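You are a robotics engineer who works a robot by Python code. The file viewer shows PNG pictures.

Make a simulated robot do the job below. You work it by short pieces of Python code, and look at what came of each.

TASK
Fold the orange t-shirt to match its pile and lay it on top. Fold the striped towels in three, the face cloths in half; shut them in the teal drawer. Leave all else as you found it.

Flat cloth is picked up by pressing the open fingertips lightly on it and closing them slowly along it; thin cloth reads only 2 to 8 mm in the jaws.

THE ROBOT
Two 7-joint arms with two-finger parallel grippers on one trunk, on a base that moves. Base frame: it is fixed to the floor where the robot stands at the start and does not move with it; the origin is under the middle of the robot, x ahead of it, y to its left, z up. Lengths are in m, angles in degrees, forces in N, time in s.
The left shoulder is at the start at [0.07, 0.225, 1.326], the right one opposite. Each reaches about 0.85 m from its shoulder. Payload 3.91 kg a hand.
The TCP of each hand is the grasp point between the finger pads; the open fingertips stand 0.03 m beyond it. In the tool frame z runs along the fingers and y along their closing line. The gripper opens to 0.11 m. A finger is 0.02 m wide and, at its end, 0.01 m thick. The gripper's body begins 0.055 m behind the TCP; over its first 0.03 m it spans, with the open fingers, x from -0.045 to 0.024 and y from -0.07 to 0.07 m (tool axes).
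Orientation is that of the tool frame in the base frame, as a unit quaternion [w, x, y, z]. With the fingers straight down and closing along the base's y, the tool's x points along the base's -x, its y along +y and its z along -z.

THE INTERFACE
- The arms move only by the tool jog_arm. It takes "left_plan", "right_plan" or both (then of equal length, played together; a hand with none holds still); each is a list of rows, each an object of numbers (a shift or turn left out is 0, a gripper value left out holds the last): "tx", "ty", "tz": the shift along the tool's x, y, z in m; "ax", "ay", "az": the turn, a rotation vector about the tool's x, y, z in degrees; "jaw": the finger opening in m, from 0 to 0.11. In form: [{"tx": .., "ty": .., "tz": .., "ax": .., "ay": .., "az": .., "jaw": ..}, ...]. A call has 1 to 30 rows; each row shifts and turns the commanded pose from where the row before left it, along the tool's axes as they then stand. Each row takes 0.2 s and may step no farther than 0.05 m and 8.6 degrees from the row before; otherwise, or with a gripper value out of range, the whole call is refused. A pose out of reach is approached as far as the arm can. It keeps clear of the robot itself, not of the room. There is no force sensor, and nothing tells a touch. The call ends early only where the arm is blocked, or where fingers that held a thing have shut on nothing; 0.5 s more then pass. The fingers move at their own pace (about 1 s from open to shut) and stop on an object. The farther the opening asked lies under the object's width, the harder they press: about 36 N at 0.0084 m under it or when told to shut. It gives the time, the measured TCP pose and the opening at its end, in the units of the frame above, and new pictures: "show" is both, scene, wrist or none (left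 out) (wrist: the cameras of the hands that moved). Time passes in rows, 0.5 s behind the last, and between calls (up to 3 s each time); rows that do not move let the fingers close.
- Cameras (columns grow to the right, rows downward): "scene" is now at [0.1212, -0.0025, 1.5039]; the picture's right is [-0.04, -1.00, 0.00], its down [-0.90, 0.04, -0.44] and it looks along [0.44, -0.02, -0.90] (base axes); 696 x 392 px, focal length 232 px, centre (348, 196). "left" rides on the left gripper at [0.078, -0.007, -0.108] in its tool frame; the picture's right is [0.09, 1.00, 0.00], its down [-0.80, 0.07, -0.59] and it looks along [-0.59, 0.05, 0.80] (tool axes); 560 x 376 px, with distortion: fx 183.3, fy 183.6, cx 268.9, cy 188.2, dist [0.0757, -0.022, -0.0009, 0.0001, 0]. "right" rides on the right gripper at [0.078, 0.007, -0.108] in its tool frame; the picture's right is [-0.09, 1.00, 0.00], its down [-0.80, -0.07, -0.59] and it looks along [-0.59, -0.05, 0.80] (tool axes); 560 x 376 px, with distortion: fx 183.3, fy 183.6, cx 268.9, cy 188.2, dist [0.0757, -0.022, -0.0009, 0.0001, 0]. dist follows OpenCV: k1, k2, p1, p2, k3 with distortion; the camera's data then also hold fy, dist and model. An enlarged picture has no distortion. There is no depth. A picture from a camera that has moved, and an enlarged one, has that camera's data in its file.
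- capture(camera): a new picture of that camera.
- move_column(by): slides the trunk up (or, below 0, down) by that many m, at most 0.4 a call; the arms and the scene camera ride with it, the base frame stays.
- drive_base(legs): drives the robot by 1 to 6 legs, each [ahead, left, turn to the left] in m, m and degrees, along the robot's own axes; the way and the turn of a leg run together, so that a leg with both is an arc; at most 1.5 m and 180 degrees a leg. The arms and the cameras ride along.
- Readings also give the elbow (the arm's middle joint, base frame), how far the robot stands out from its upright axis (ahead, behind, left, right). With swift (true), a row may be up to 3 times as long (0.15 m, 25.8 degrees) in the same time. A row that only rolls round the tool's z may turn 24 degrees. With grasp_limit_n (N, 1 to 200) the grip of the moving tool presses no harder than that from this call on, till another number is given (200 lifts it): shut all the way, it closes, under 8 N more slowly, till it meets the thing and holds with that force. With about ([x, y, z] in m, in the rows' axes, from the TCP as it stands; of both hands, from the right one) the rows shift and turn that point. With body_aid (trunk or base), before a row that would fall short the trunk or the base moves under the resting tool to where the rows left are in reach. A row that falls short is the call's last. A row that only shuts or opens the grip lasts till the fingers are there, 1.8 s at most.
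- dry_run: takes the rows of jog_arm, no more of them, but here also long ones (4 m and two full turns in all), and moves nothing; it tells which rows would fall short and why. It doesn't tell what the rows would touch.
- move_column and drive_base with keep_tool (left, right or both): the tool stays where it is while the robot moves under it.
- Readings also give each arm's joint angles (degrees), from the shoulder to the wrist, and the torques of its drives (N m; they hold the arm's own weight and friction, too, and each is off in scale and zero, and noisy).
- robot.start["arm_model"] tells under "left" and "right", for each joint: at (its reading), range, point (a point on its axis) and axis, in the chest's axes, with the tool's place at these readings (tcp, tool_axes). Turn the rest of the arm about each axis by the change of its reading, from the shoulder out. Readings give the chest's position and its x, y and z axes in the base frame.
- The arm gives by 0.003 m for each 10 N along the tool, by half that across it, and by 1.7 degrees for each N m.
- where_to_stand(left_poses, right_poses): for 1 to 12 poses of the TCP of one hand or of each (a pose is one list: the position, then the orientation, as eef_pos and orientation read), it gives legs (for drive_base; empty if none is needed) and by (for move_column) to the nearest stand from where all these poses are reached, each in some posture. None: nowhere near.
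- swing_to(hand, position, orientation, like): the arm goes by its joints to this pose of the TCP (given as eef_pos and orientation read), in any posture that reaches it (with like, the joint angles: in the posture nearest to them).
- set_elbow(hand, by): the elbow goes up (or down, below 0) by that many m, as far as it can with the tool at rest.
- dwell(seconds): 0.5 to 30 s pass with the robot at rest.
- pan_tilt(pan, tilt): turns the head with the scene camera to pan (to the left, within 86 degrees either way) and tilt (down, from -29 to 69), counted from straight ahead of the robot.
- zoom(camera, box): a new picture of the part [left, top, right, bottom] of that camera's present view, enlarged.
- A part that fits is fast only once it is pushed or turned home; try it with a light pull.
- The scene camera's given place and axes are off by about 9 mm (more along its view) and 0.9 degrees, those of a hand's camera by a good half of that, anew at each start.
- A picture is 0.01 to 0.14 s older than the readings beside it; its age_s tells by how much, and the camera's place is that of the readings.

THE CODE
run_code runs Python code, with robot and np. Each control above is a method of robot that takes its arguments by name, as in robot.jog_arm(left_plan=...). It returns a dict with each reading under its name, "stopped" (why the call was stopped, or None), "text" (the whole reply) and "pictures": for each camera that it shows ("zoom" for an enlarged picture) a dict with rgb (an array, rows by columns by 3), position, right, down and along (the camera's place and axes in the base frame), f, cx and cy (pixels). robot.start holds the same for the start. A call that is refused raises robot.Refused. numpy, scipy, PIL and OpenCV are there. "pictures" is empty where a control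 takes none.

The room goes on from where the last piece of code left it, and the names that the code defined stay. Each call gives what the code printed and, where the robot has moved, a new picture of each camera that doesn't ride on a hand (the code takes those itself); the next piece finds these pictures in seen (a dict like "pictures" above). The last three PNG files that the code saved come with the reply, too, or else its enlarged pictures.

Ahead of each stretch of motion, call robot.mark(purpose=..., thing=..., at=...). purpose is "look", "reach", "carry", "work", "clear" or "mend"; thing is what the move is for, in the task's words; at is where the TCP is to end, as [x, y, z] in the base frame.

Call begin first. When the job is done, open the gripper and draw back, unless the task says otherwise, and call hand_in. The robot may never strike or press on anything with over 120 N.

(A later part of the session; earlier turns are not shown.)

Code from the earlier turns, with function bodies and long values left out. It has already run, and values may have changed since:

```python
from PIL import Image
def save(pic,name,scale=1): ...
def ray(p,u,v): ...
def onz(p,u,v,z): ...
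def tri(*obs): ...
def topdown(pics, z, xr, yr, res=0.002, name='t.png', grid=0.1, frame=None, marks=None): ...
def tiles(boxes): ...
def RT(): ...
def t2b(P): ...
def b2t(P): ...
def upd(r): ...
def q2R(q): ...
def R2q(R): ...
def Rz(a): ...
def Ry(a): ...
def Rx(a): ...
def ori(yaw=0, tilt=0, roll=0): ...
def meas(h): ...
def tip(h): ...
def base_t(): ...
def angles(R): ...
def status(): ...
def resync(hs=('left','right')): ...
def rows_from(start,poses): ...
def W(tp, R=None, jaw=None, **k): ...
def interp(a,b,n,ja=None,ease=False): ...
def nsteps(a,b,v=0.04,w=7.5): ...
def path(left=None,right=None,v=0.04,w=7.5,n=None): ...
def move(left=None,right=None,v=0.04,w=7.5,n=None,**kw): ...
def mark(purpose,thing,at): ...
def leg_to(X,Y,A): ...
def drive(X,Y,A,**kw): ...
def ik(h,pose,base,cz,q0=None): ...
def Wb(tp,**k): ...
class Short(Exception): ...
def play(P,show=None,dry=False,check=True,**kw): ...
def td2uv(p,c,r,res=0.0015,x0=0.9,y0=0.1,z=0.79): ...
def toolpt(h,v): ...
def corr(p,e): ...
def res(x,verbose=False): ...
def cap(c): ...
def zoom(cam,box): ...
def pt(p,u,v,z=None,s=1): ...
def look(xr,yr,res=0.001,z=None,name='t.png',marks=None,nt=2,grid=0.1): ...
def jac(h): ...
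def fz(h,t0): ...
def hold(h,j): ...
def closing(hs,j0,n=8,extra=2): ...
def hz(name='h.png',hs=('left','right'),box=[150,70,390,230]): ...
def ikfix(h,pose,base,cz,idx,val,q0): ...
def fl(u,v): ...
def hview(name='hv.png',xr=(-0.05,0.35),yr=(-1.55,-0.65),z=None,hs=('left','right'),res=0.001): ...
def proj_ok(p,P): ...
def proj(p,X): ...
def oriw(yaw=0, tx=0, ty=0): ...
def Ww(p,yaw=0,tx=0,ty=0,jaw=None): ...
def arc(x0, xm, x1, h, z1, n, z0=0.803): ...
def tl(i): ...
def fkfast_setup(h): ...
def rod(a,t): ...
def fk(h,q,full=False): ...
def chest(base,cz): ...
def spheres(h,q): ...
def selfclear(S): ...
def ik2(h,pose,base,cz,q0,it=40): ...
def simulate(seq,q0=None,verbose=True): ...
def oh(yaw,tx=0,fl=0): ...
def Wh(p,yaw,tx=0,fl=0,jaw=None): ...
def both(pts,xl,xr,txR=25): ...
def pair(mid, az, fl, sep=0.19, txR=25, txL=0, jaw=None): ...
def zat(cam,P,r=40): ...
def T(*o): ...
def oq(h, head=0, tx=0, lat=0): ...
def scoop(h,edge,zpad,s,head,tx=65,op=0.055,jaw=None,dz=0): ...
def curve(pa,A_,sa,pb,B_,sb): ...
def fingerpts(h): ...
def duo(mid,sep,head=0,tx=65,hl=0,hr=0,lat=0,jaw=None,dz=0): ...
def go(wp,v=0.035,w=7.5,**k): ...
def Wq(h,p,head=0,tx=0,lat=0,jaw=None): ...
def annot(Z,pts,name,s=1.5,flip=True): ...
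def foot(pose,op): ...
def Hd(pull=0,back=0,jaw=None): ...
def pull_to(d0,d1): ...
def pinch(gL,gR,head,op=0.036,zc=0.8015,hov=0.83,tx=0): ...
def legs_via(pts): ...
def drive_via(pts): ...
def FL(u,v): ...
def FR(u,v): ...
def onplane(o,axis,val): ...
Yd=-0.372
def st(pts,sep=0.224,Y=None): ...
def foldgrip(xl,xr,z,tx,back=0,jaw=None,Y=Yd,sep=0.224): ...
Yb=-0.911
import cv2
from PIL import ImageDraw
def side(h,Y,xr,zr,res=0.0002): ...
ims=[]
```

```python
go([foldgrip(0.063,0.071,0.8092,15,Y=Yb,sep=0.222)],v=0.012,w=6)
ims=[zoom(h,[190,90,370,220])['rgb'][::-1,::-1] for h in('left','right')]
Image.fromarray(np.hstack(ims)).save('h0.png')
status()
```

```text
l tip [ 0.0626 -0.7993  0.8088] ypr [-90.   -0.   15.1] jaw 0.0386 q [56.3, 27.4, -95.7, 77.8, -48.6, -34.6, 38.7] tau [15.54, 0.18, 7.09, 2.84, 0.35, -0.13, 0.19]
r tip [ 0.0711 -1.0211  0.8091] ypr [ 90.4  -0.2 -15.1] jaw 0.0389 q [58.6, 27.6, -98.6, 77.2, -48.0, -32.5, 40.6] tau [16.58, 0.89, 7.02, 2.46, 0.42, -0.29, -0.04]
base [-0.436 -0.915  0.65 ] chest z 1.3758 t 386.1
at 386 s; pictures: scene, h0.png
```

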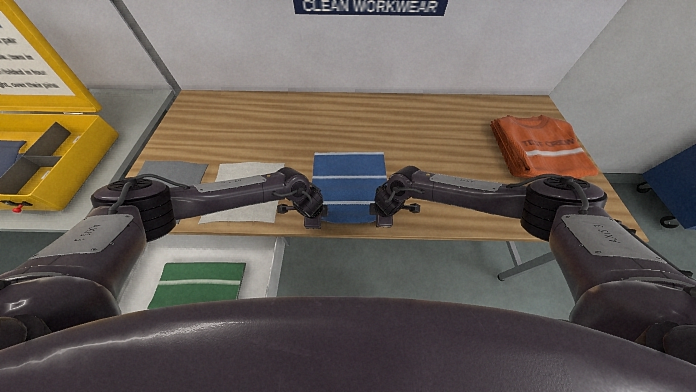

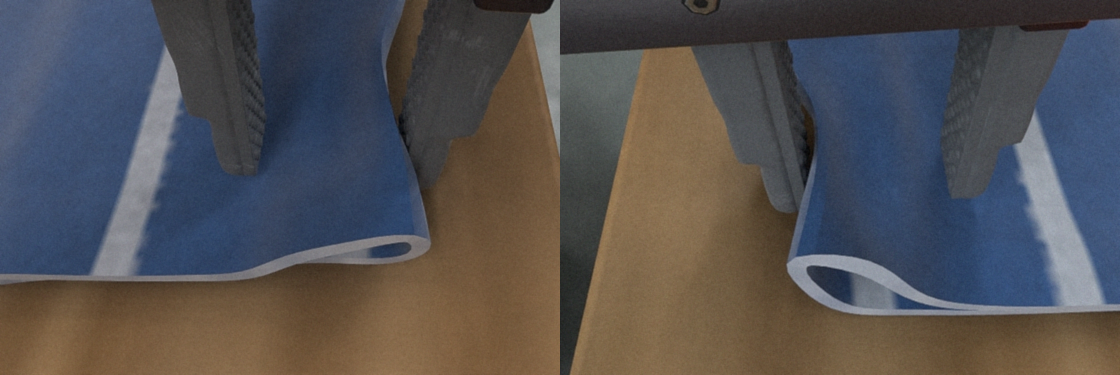

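```python
js=[0.031,0.024,0.017,0.012,0.0]
P={'left':[],'right':[]}
for j in js:
    f=(0.038-j)/0.038
    L,R_=foldgrip(0.063-0.008*f,0.071-0.008*f,0.8092-0.0005*f,15+5*f,jaw=j,Y=Yb,sep=0.222)
    P['left'].append(L);P['right'].append(R_)
for h in P: P[h]+= [P[h][-1]]*2
play(P,check=False,grasp_limit_n=200)
status()
hz('h.png',box=[190,90,370,220])
```

```text
l tip [ 0.0544 -0.7994  0.809 ] ypr [-89.9  -0.   19.7] jaw 0.005 q [55.4, 30.0, -98.1, 83.2, -42.2, -39.9, 38.0] tau [14.06, 1.47, 6.68, 3.56, 0.2, -0.2, 0.09]
r tip [ 0.0633 -1.0213  0.809 ] ypr [ 89.9  -0.1 -19.9] jaw 0.0073 q [57.6, 30.3, -100.9, 82.6, -41.6, -38.2, 40.2] tau [14.57, 0.98, 6.46, 2.55, 0.16, -0.22, -0.03]
base [-0.436 -0.915  0.65 ] chest z 1.3758 t 387.7
at 388 s; pictures: scene, h.png
```

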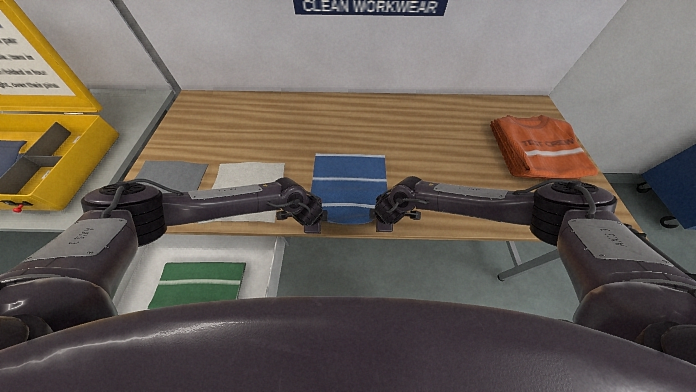

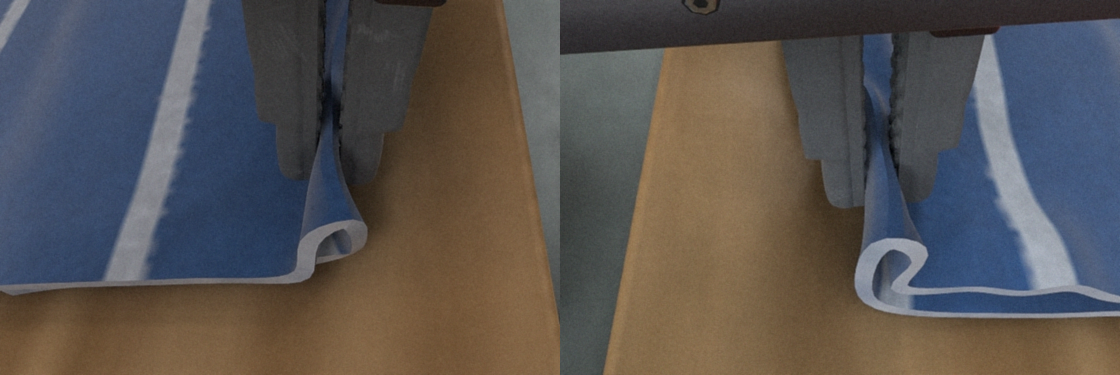

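```python
mark('carry','blue striped towel',[0.03,Yb,1.19])
go([duo((0.062,Yb,0.832),0.222,1.8,23),duo((0.08,Yb,0.95),0.223,1.2,33),duo((0.065,Yb,1.09),0.224,0.65,44),duo((0.03,Yb,1.19),0.224,0.65,52)],v=[0.012,0.03,0.035,0.03])
status()
Image.fromarray(np.hstack([cap(h)['rgb'][::-1,::-1] for h in('left','right')])).save('h.png')
S=cap('scene');uv=proj(S,t2b([[0.03,-0.7,1.22],[0.03,-1.12,1.22],[0.03,-0.7,0.8],[0.03,-1.12,0.8]]));b=np.r_[uv.min(0),uv.max(0)]
Image.fromarray(zoom('scene',b)['rgb']).save('z.png')
```

```text
l tip [ 0.0268 -0.7991  1.1908] ypr [-89.4   0.1  51.8] jaw 0.0046 q [121.1, 27.1, -112.2, 140.3, -84.4, -36.3, 115.2] tau [11.57, 0.35, 5.29, -2.77, -0.67, -0.81, 0.08]
r tip [ 0.0289 -1.0223  1.1912] ypr [ 90.8  -0.3 -51.9] jaw 0.0066 q [120.4, 30.1, -111.8, 141.3, -84.7, -37.2, 112.8] tau [12.13, 0.02, 6.0, -2.42, -0.62, -0.82, -0.13]
base [-0.436 -0.915  0.65 ] chest z 1.3764 t 391.6
at 392 s; pictures: scene, h.png, z.png
```

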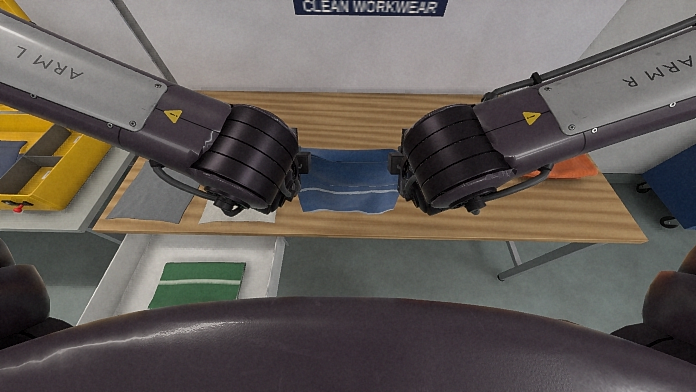

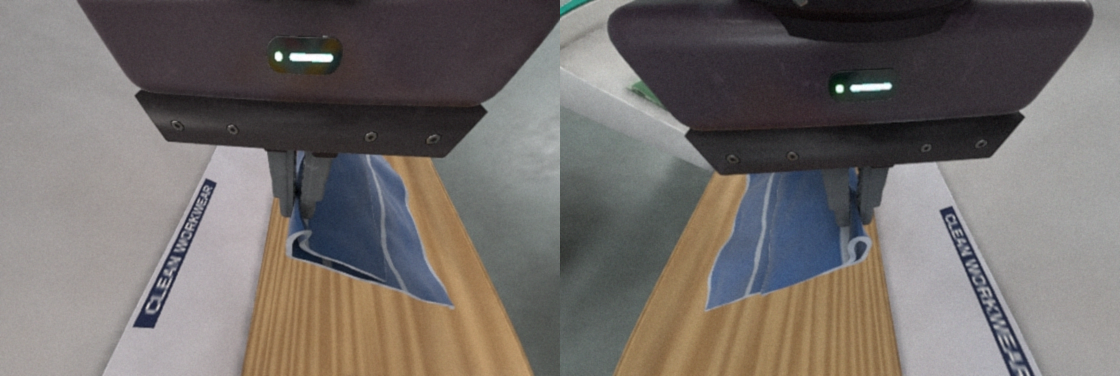

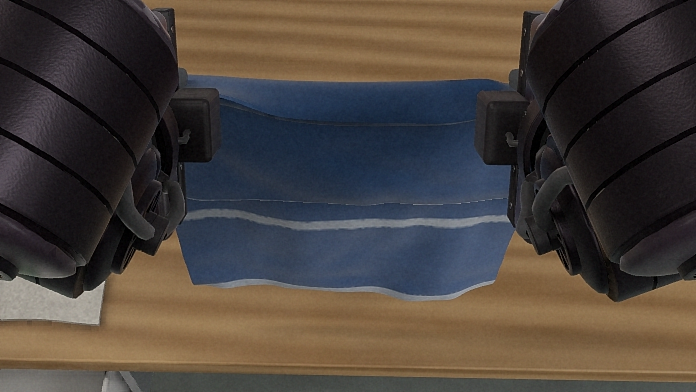

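```python
zl=zoom('left',[90,50,290,170]);zr=zoom('right',[240,50,440,170])
im=np.vstack([zl['rgb'][::-1,::-1],zr['rgb'][::-1,::-1]]);Image.fromarray(im).resize((im.shape[1]*2,im.shape[0]*2),Image.LANCZOS).save('h.png')
zs=zoom('scene',[295,170,405,220]);Image.fromarray(zs['rgb']).resize((zs['rgb'].shape[1]*2,zs['rgb'].shape[0]*2),Image.LANCZOS).save('z.png')
print(zl['rgb'].shape,zs['rgb'].shape)
```

```text
(375, 560, 3) (392, 696, 3)
at 394 s; pictures: h.png, z.png
```

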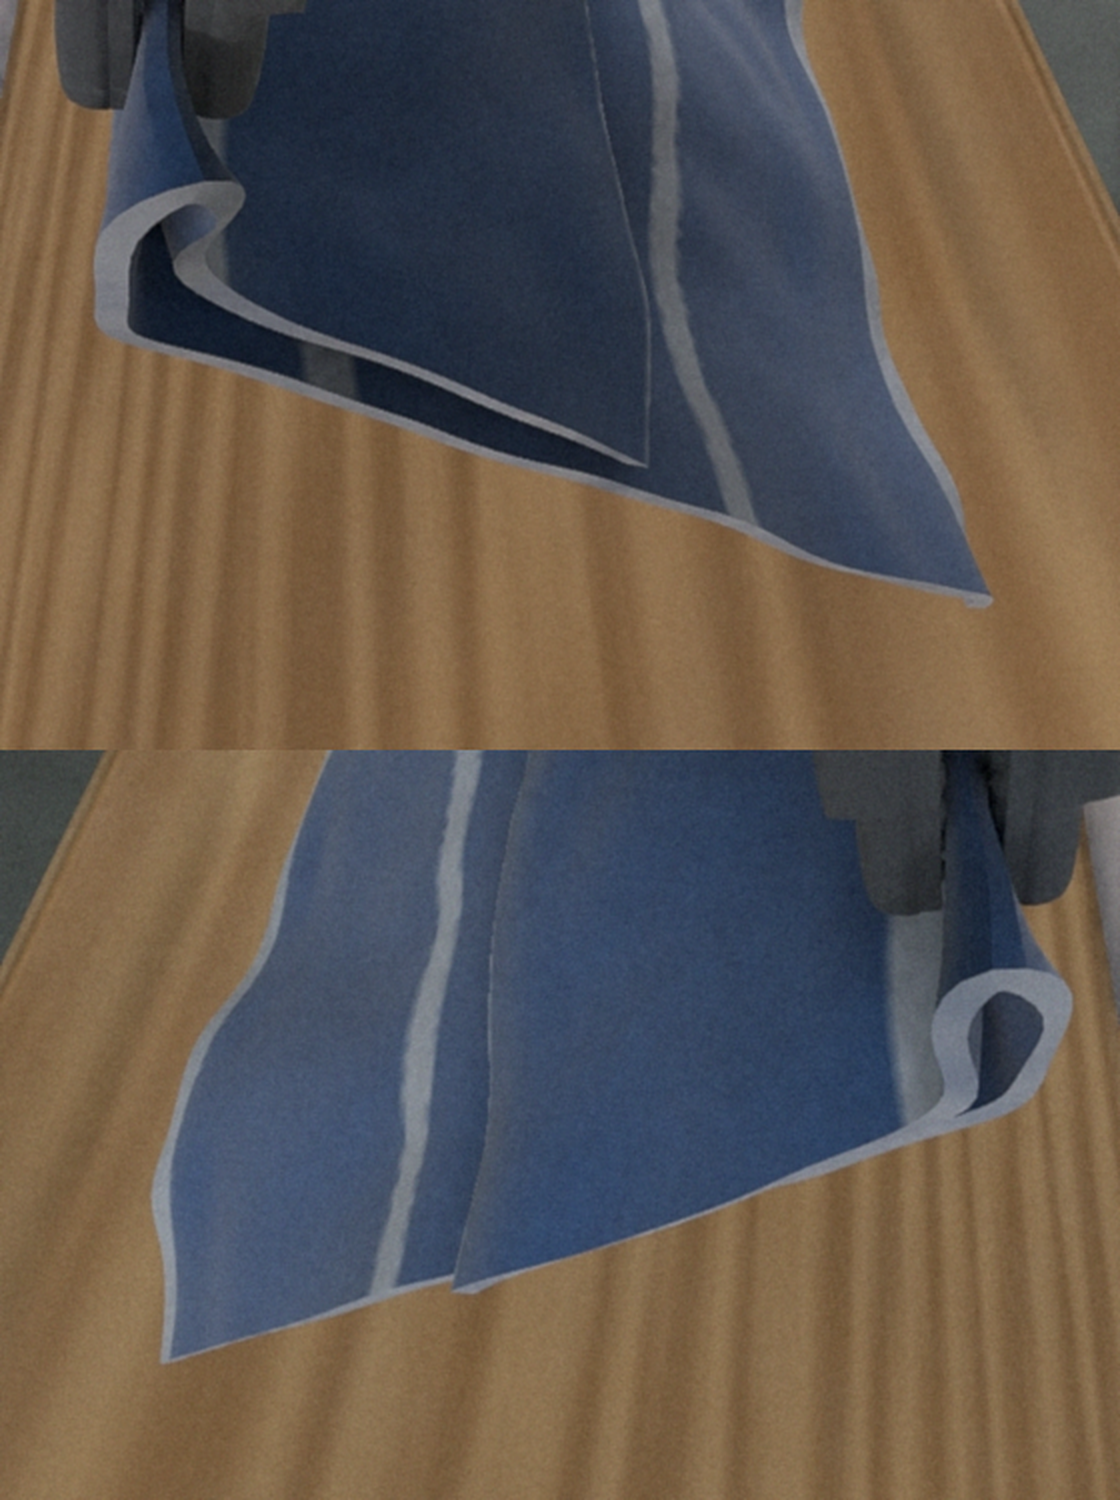

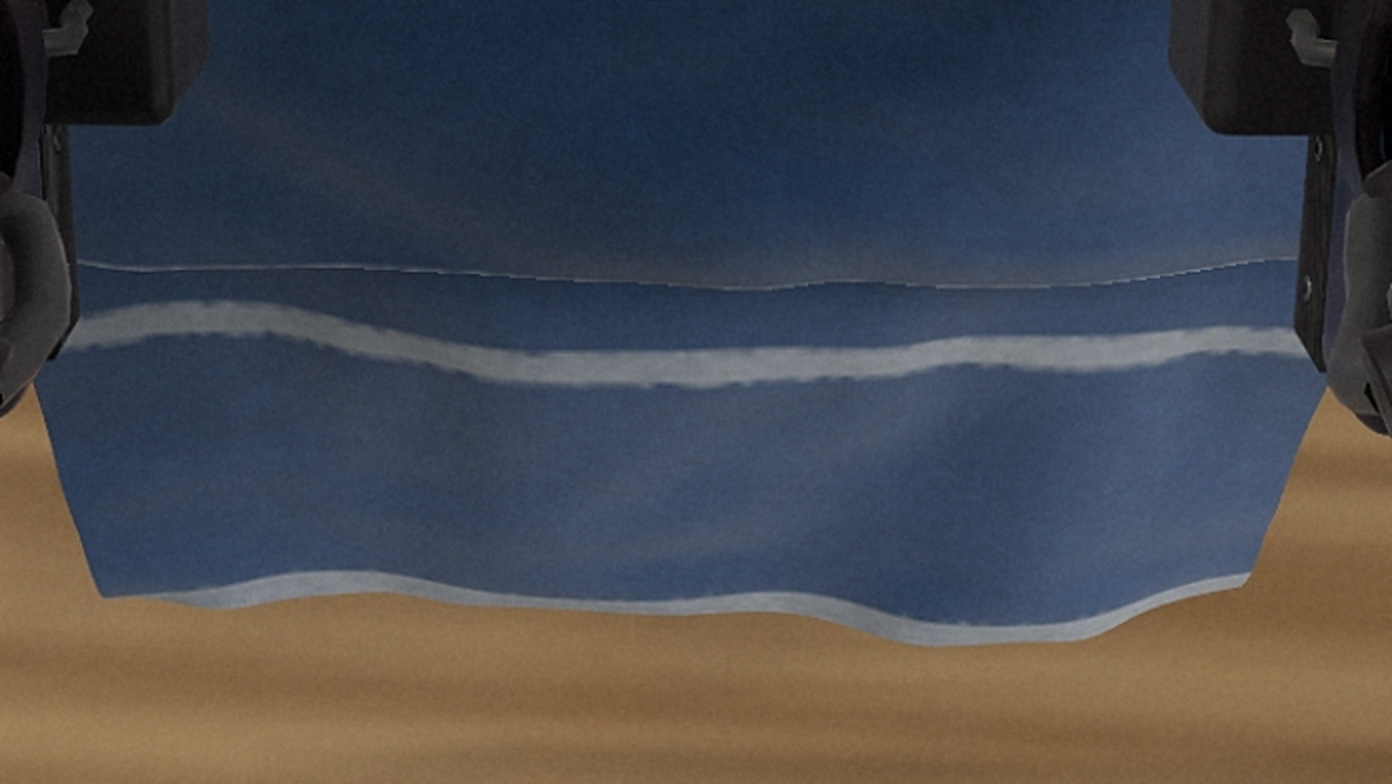

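```python
fl=lambda p,u,v:(p,559-u/2,374-v/2,1)
print('L corner',T(fl(zl,990,600),(zs,104,597,2)))
print('R corner',T(fl(zr,163,612),(zs,1247,584,2)))
print('L stripe',T(fl(zl,740,522),(zs,40,340,2)))
print('L flap',onplane(fl(zl,647,465),1,-0.764),'R flap',onplane(fl(zr,455,540),1,-1.058))
print('R stripe',onplane(fl(zr,385,542),1,-1.058),'L stripe',onplane(fl(zl,740,522),1,-0.764))
```

```text
L corner (array([ 0.0342, -0.7657,  0.9083]), [0.0003, 0.0003])
R corner (array([ 0.0514, -1.054 ,  0.8992]), [0.0015, 0.0015])
L stripe (array([ 0.042 , -0.7677,  1.0145]), [0.0007, 0.0007])
L flap [ 0.0196 -0.764   1.0875] R flap [ 0.0449 -1.058   1.0512]
R stripe [ 0.0344 -1.058   1.0444] L stripe [ 0.0316 -0.764   1.0348]
at 394 s; pictures: none, as the robot has not moved
```

```python
mark('carry','blue striped towel',[-0.18,Yd,1.19])
drive(-0.65,-0.374,0)
status()
_=look((-0.40,0.1),(-0.70,-0.05),z=0.675)
```

```text
base [-0.647 -0.364 -0.15 ]
l tip [-0.1835 -0.2623  1.1902] ypr [-90.1   0.1  52. ] jaw 0.0046 q [121.0, 27.0, -112.4, 140.3, -84.5, -36.6, 115.4] tau [12.08, 0.16, 5.52, -1.65, -0.93, -0.69, 0.13]
r tip [-0.1838 -0.486   1.1906] ypr [ 90.1  -0.1 -52.2] jaw 0.0066 q [120.3, 30.1, -112.0, 141.4, -84.8, -37.7, 113.1] tau [13.05, -0.71, 6.3, -1.82, -0.8, -0.71, -0.03]
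base [-0.647 -0.364 -0.15 ] chest z 1.3764 t 398.0
at 399 s; pictures: scene, t.png
```

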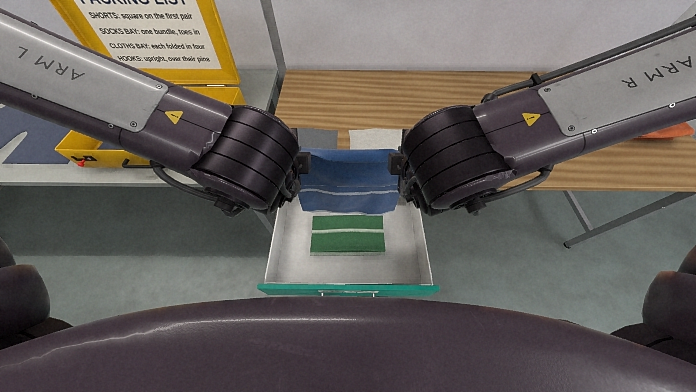

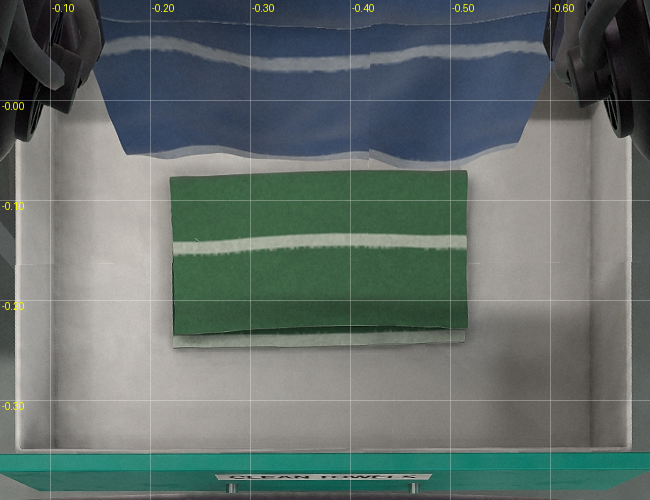

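```python
zs=zoom('scene',[300,205,396,265]);Image.fromarray(zs['rgb']).resize((zs['rgb'].shape[1]*2,zs['rgb'].shape[0]*2),Image.LANCZOS).save('z.png')
ims=[]
for h in('left','right'):
    c=cap(h);uv=proj(c,t2b([[x,y,0.67] for x in(-0.27,-0.05) for y in(-0.2,-0.54)]));b=np.r_[np.clip(uv.min(0)-4,0,None),uv.max(0)+4];print(b)
    ims.append(zoom(h,b)['rgb'][::-1,::-1])
im=np.hstack(ims);Image.fromarray(im).save('h.png')
def drag(h,L=0.30,mu=0.8):
    if h>=L: return 0
    b=2*mu*h;s=(-b+np.sqrt(b*b+4*(h*h+b*L)))/2;l=L-s;a=mu*l
    return a*np.arcsinh(s/a)+l
for x,z in [(-0.215,0.955),(-0.185,0.937),(-0.14,0.905),(-0.07,0.852),(-0.04,0.83)]:
    print(x,z,[round(x+0.012-drag(z-0.672,0.30,mu),3) for mu in(0.5,0.8,1.1)])
```

```text
[  0.      27.1794 170.3353 201.1015]
[365.6107  26.6686 558.4974 199.9427]
-0.215 0.955 [np.float64(-0.241), np.float64(-0.245), np.float64(-0.249)]
-0.185 0.937 [np.float64(-0.242), np.float64(-0.249), np.float64(-0.254)]
-0.14 0.905 [np.float64(-0.244), np.float64(-0.253), np.float64(-0.259)]
-0.07 0.852 [np.float64(-0.238), np.float64(-0.248), np.float64(-0.253)]
-0.04 0.83 [np.float64(-0.231), np.float64(-0.24), np.float64(-0.245)]
at 400 s; pictures: z.png, h.png
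```

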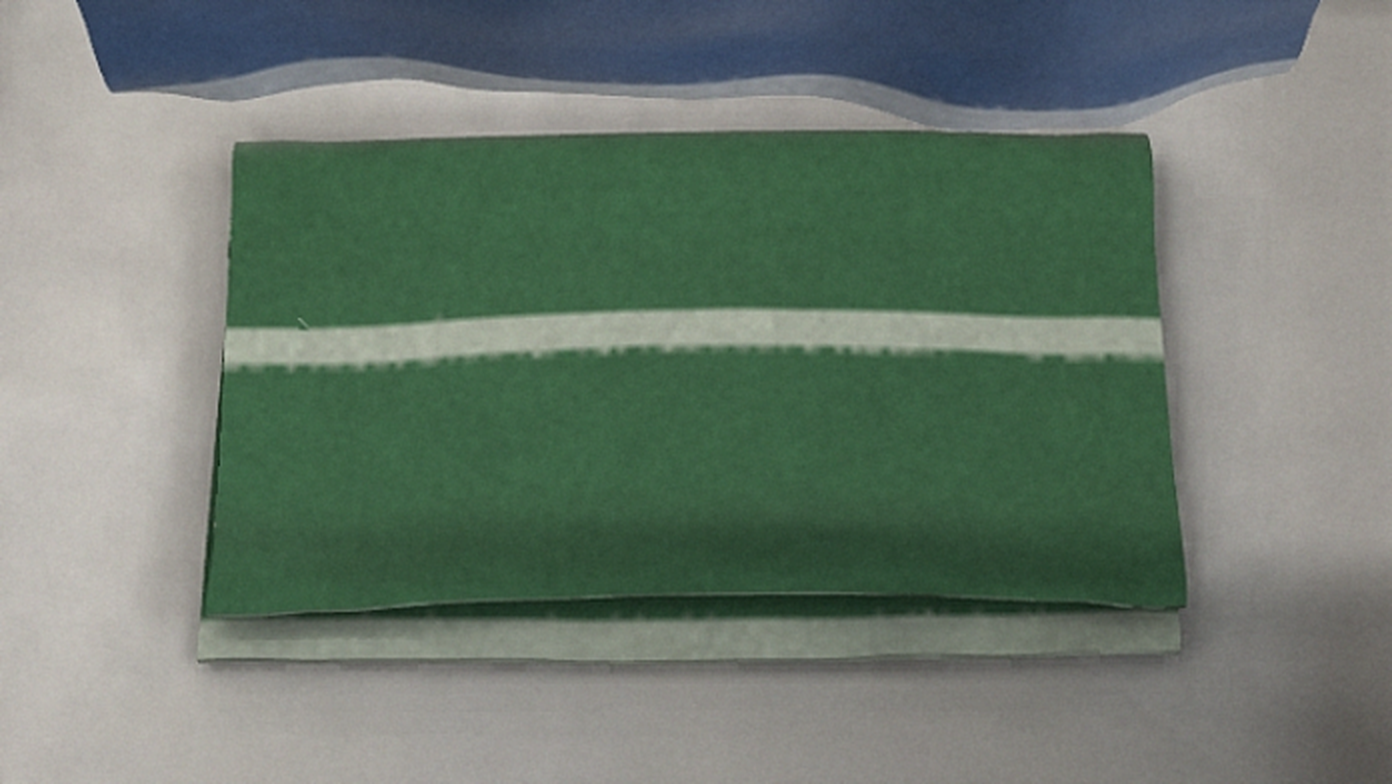

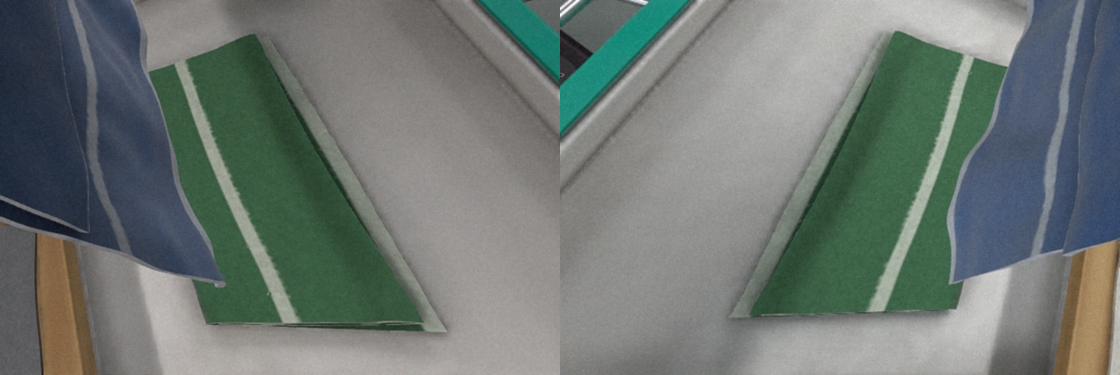

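```python
Yd=-0.370
mark('work','blue striped towel',[-0.032,Yd,0.831])
go(st([(-0.255,1.06,42),(-0.29,0.975,34),(-0.287,0.964,34),(-0.203,0.957,39),(-0.173,0.94,41)]),v=[.035,.028,.006,.018,.02])
status()
zs=zoom('scene',[290,195,406,265]);Image.fromarray(zs['rgb']).resize((zs['rgb'].shape[1]*2,zs['rgb'].shape[0]*2),Image.LANCZOS).save('z.png')
def hcams(xr,yr,z,name='h.png',sc=1):
    ims=[]
    for h in('left','right'):
        c=cap(h);uv=proj(c,t2b([[x,y,zz] for x in xr for y in yr for zz in np.atleast_1d(z)]));b=np.r_[np.clip(uv.min(0)-4,0,[540,356]),np.clip(uv.max(0)+4,20,[560,376])]
        globals()['z'+h[0]]=zoom(h,b);ims.append(globals()['z'+h[0]]['rgb'][::-1,::-1])
    im=np.hstack(ims);Image.fromarray(im).resize((int(im.shape[1]*sc),int(im.shape[0]*sc)),Image.LANCZOS).save(name)
hcams((-0.27,-0.1),(-0.2,-0.54),0.68,sc=1.3)
```

```text
l tip [-0.1719 -0.2561  0.9385] ypr [-89.9   0.1  41. ] jaw 0.0046 q [86.5, 30.0, -129.4, 113.9, -38.3, -58.2, 69.5] tau [13.63, 0.08, 6.27, 2.24, 0.4, -0.81, 0.07]
r tip [-0.1714 -0.4805  0.9393] ypr [ 89.8   0.4 -41.2] jaw 0.0063 q [87.2, 30.2, -130.4, 114.2, -36.9, -58.1, 69.1] tau [15.05, 0.23, 6.61, 1.71, 0.32, -0.68, -0.08]
base [-0.647 -0.364 -0.15 ] chest z 1.3755 t 404.6
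at 405 s; pictures: scene, z.png, h.png
```

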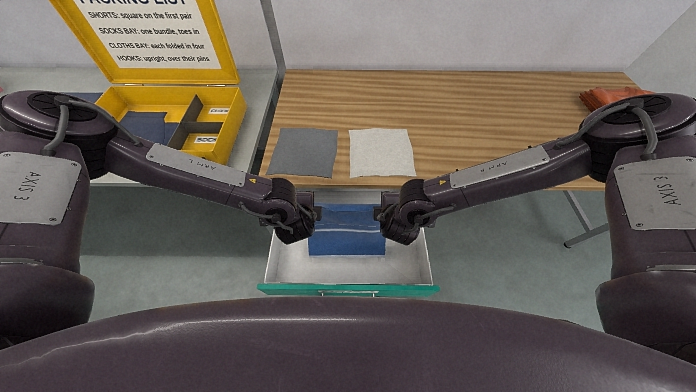

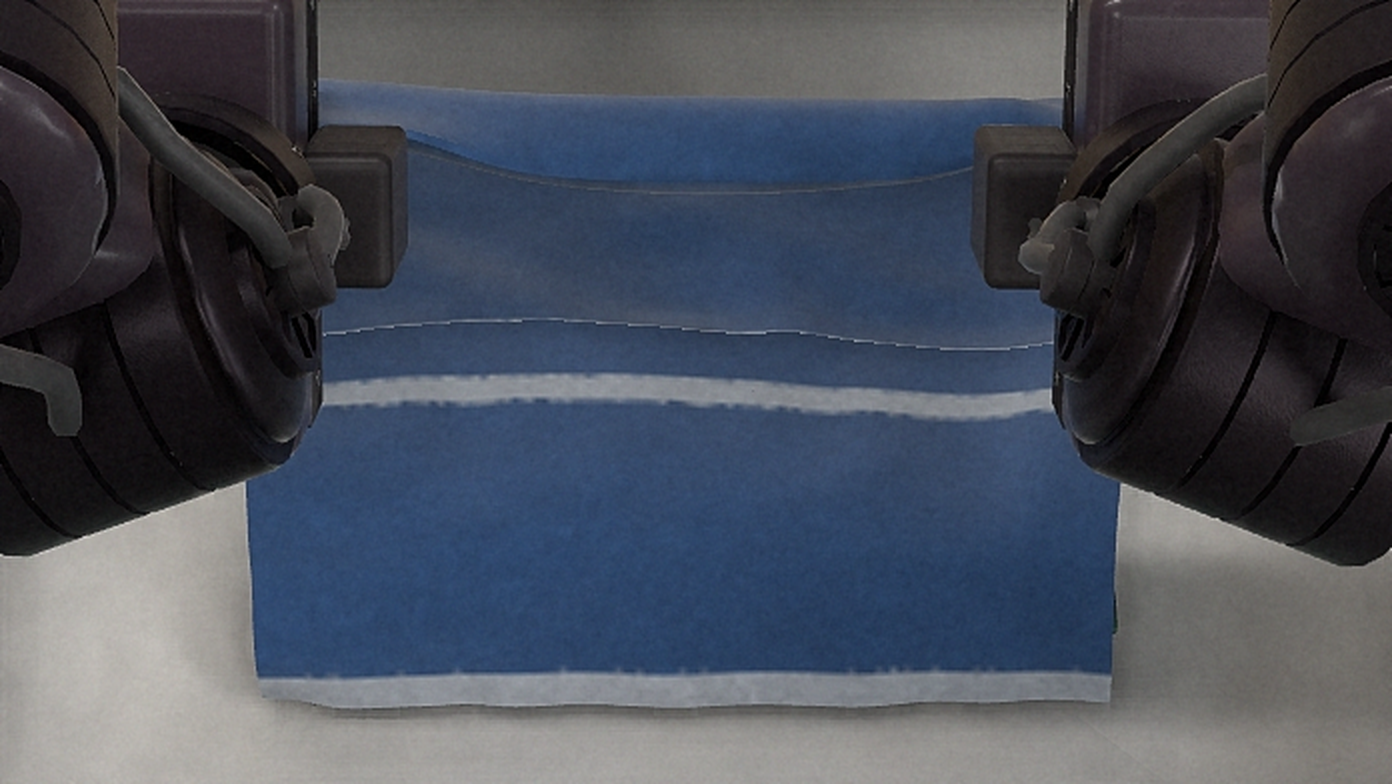

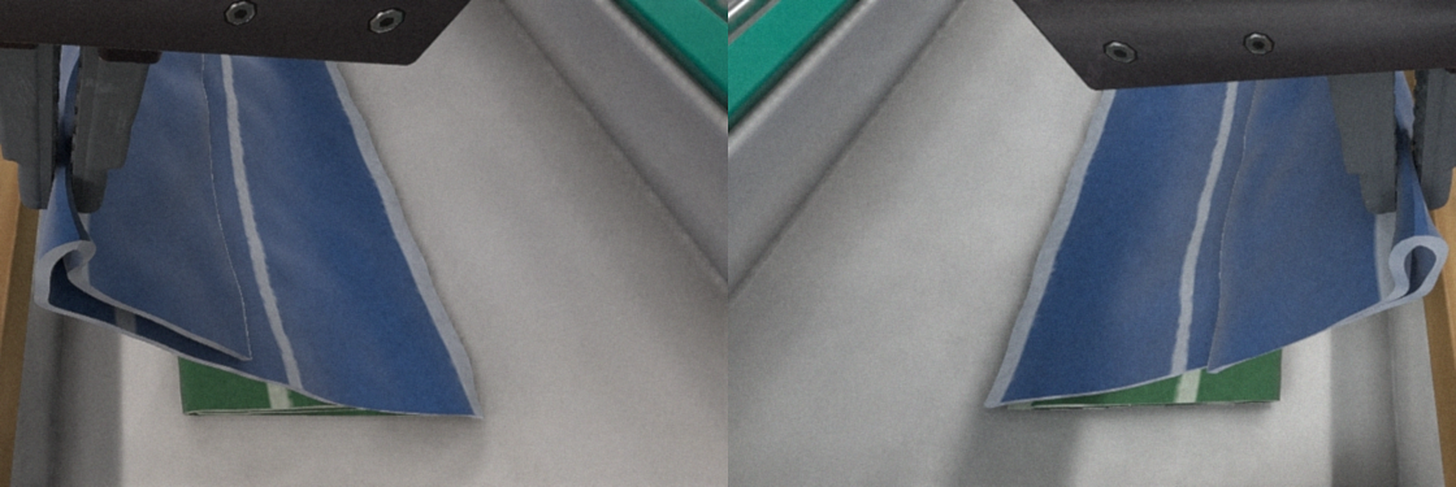

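```python
fl=lambda p,u,v,s=1.3:(p,559-u/s,374-v/s,1)
print(T(fl(zl,480,416),(zs,262,697,2)),T(fl(zr,260,405),(zs,1110,703,2)))
print('green far corners',onplane(fl(zl,183,412),2,0.668),onplane(fl(zr,1280-728,400),2,0.668))
```

```text
(array([-0.2509, -0.2215,  0.6677]), [0.0012, 0.0012]) (array([-0.2472, -0.5139,  0.6627]), [0.0023, 0.0023])
green far corners [-0.0745 -0.2227  0.668 ] [-0.0638 -0.5137  0.668 ]
at 405 s; pictures: none, as the robot has not moved
```

```python
go(st([(-0.108,0.912,43)]),v=.018)
zs=zoom('scene',[290,195,406,265]);Image.fromarray(zs['rgb']).resize((zs['rgb'].shape[1]*2,zs['rgb'].shape[0]*2),Image.LANCZOS).save('z.png')
hcams((-0.27,-0.1),(-0.2,-0.54),0.68,sc=1.3)
```

```text
at 407 s; pictures: scene, z.png, h.png
```

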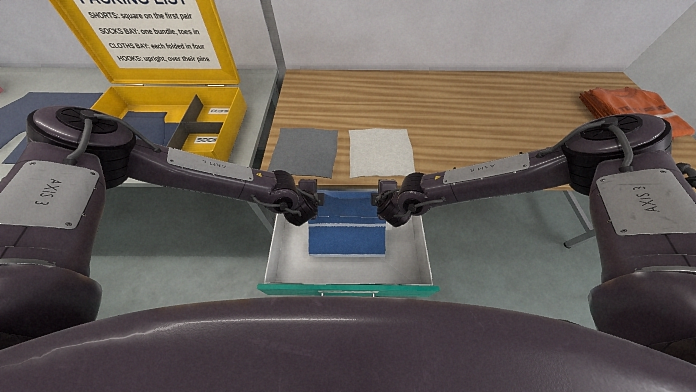

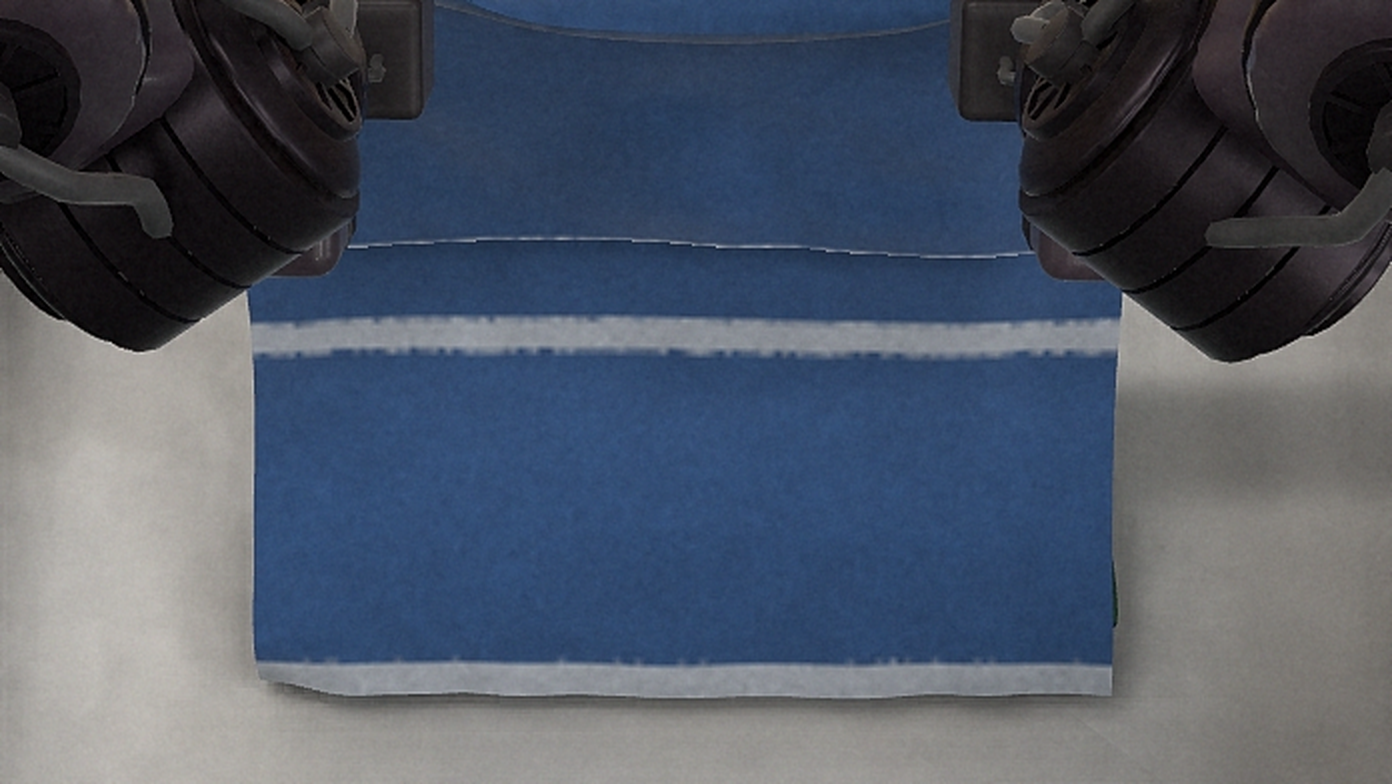

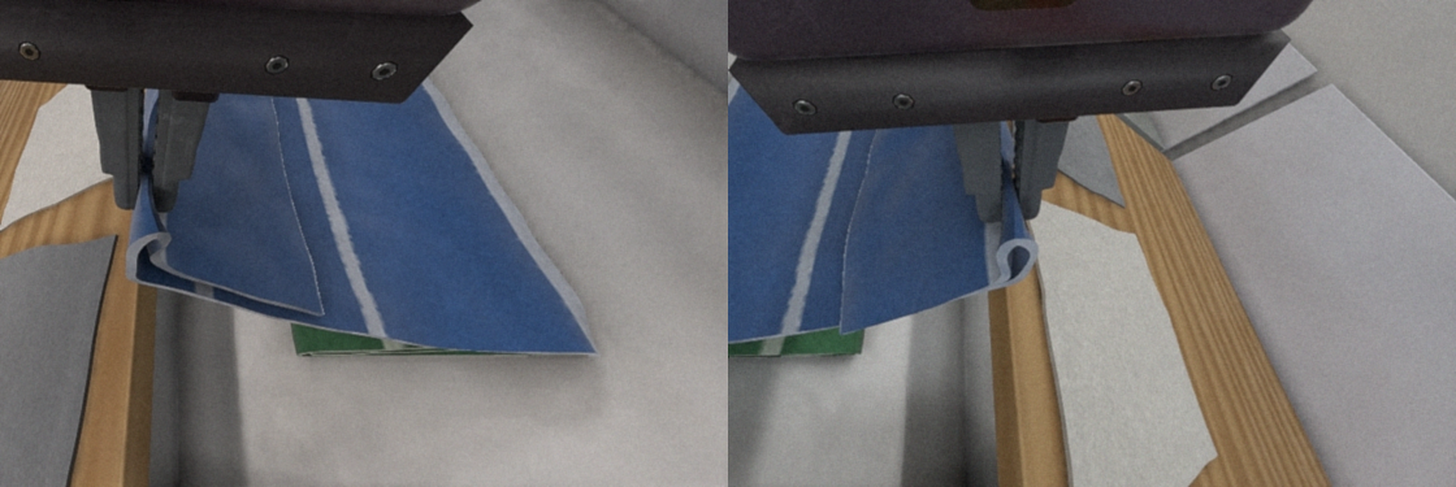

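```python
mark('work','blue striped towel',[-0.217,Yd,0.703])
go(st([(-0.055,0.866,45),(-0.034,0.836,45),(-0.06,0.823,45),(-0.09,0.807,45),(-0.136,0.776,43),(-0.18,0.737,40)]),v=[.022,.018,.016,.016,.016,.016])
status()
zs=zoom('scene',[290,195,406,265]);Image.fromarray(zs['rgb']).resize((zs['rgb'].shape[1]*2,zs['rgb'].shape[0]*2),Image.LANCZOS).save('z.png')
hz('h.png',box=[120,20,440,235])
Image.fromarray(np.vstack([side('left',-0.222,(-0.28,-0.03),(0.65,0.77),0.00025),side('right',-0.517,(-0.28,-0.03),(0.65,0.77),0.00025)])).save('sd.png')
```

```text
l tip [-0.179  -0.2558  0.7361] ypr [-89.9   0.1  40.2] jaw 0.0046 q [52.9, 21.8, -129.2, 75.5, 5.6, -50.6, 31.7] tau [11.98, 0.14, 3.95, 2.27, 0.9, -0.42, 0.09]
r tip [-0.1788 -0.4805  0.7357] ypr [ 90.1   0.1 -40. ] jaw 0.0063 q [52.1, 22.7, -127.9, 75.5, 6.3, -50.0, 29.7] tau [13.19, 0.99, 4.88, 2.27, 0.85, -0.44, -0.06]
base [-0.647 -0.364 -0.15 ] chest z 1.3772 t 412.0
at 412 s; pictures: scene, z.png, h.png, sd.png
```

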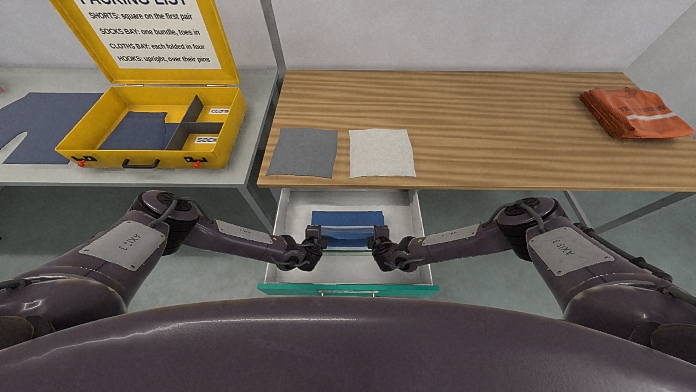

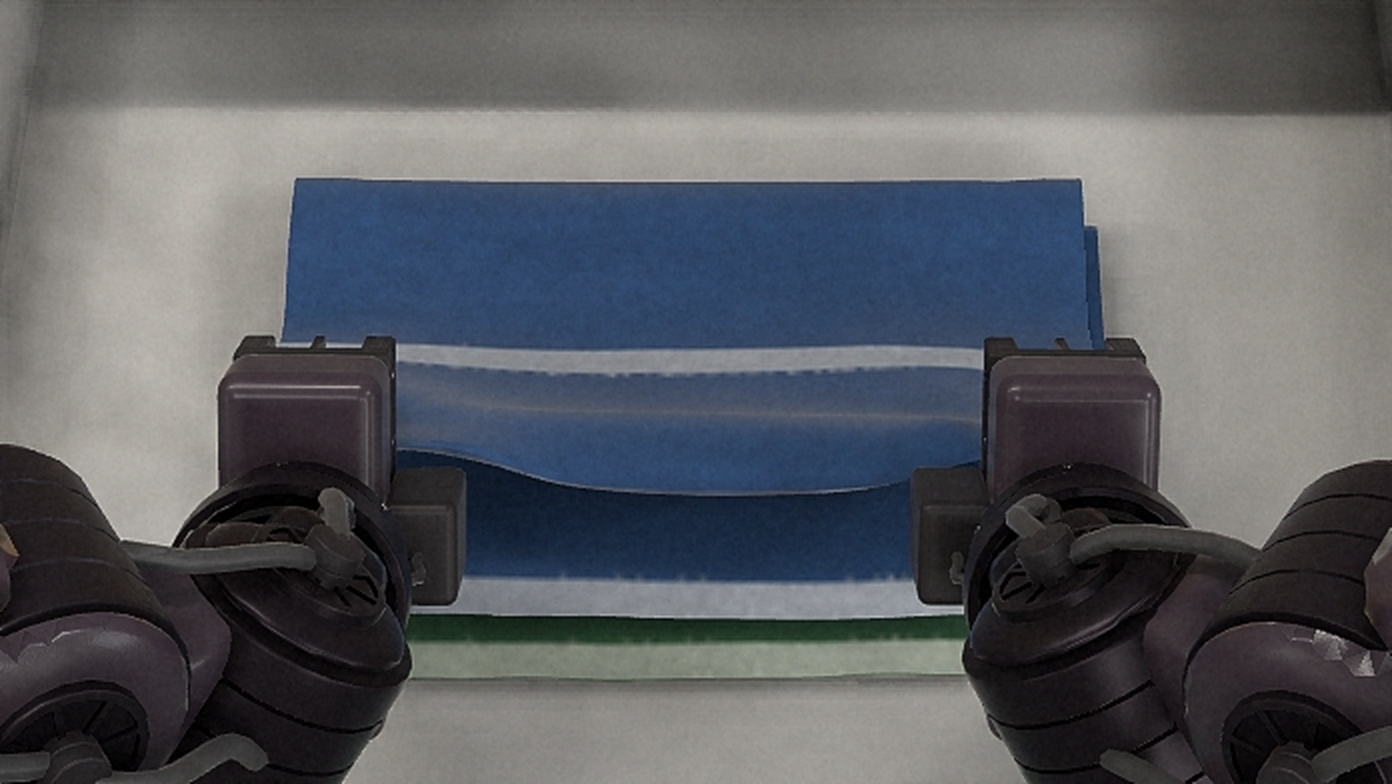

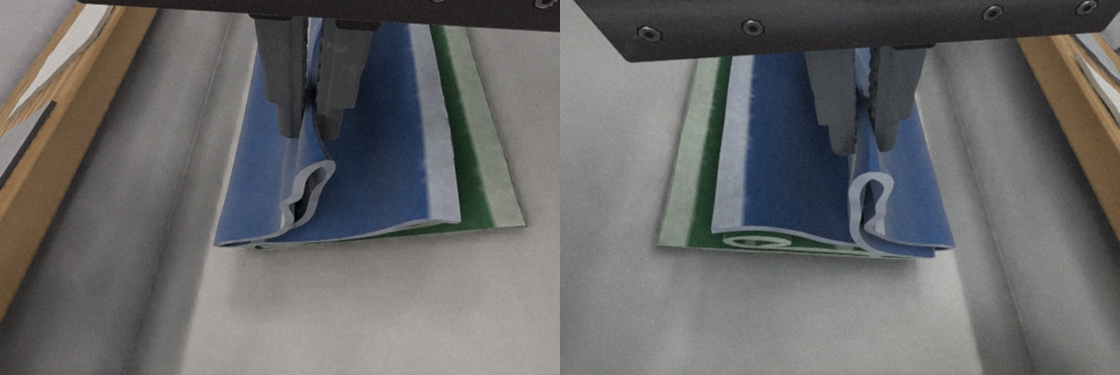

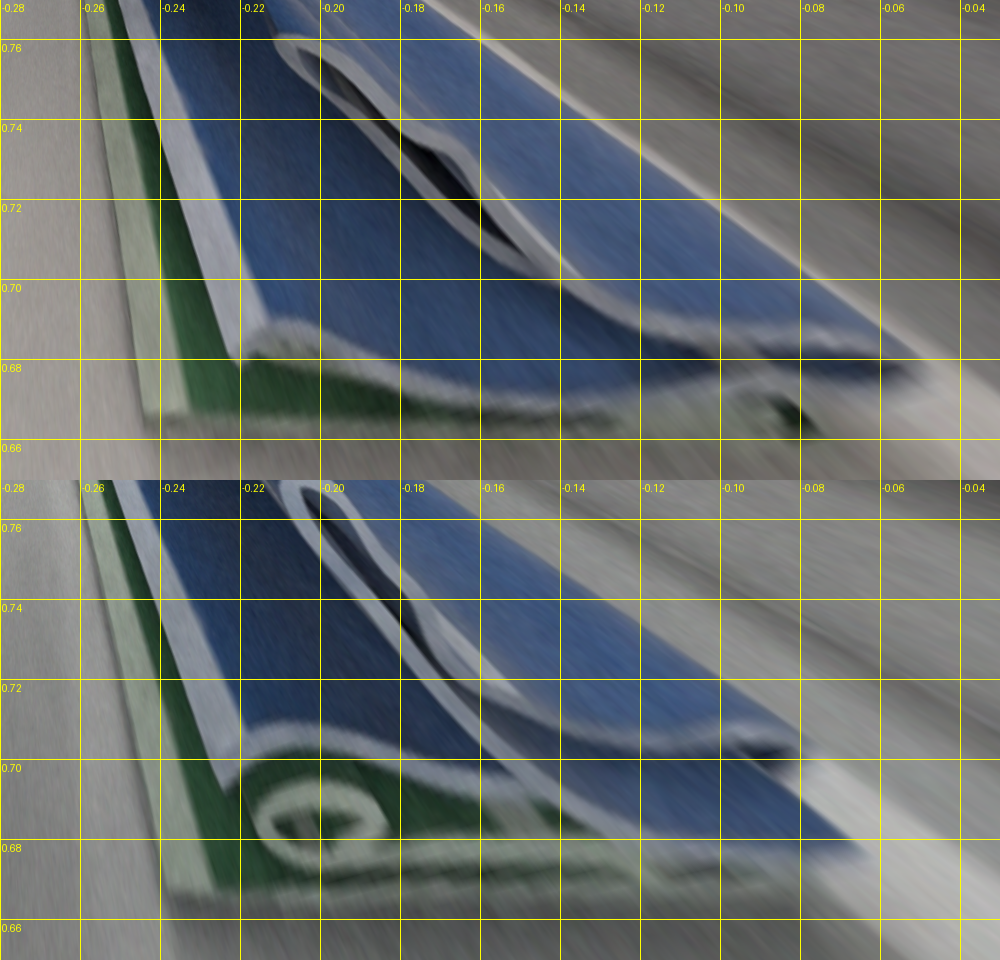

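```python
go(st([(-0.196,0.715,40),(-0.202,0.704,40)]),v=.012)
mark('clear','blue striped towel',[-0.25,Yd,0.80])
play({h:[hold(h,0.022)]*2 for h in('left','right')},check=False)
go([duo((-0.232,Yd,0.728),0.224,0,36,jaw=0.026),duo((-0.25,Yd,0.79),0.224,0,28,jaw=0.036)],v=[0.014,0.03])
status()
zs=zoom('scene',[290,195,406,265]);Image.fromarray(zs['rgb']).resize((zs['rgb'].shape[1]*2,zs['rgb'].shape[0]*2),Image.LANCZOS).save('z.png')
hcams((-0.26,-0.05),(-0.2,-0.54),(0.66,0.71),sc=1.3)
Image.fromarray(np.vstack([side('left',-0.222,(-0.28,-0.03),(0.65,0.77),0.00025),side('right',-0.517,(-0.28,-0.03),(0.65,0.77),0.00025)])).save('sd.png')
```

```text
l tip [-0.2489 -0.2563  0.7895] ypr [-90.    0.2  28.1] jaw 0.0356 q [51.6, 36.0, -113.8, 97.9, -14.5, -55.5, 31.5] tau [10.5, 0.97, 5.36, 4.45, 0.57, -0.27, 0.2]
r tip [-0.2487 -0.4805  0.789 ] ypr [ 90.    0.2 -28.2] jaw 0.0363 q [50.7, 36.7, -113.1, 97.9, -13.5, -55.4, 29.6] tau [10.91, 0.77, 5.77, 3.9, 0.66, -0.26, -0.07]
base [-0.647 -0.364 -0.15 ] chest z 1.3766 t 416.7
at 417 s; pictures: scene, z.png, h.png, sd.png
```

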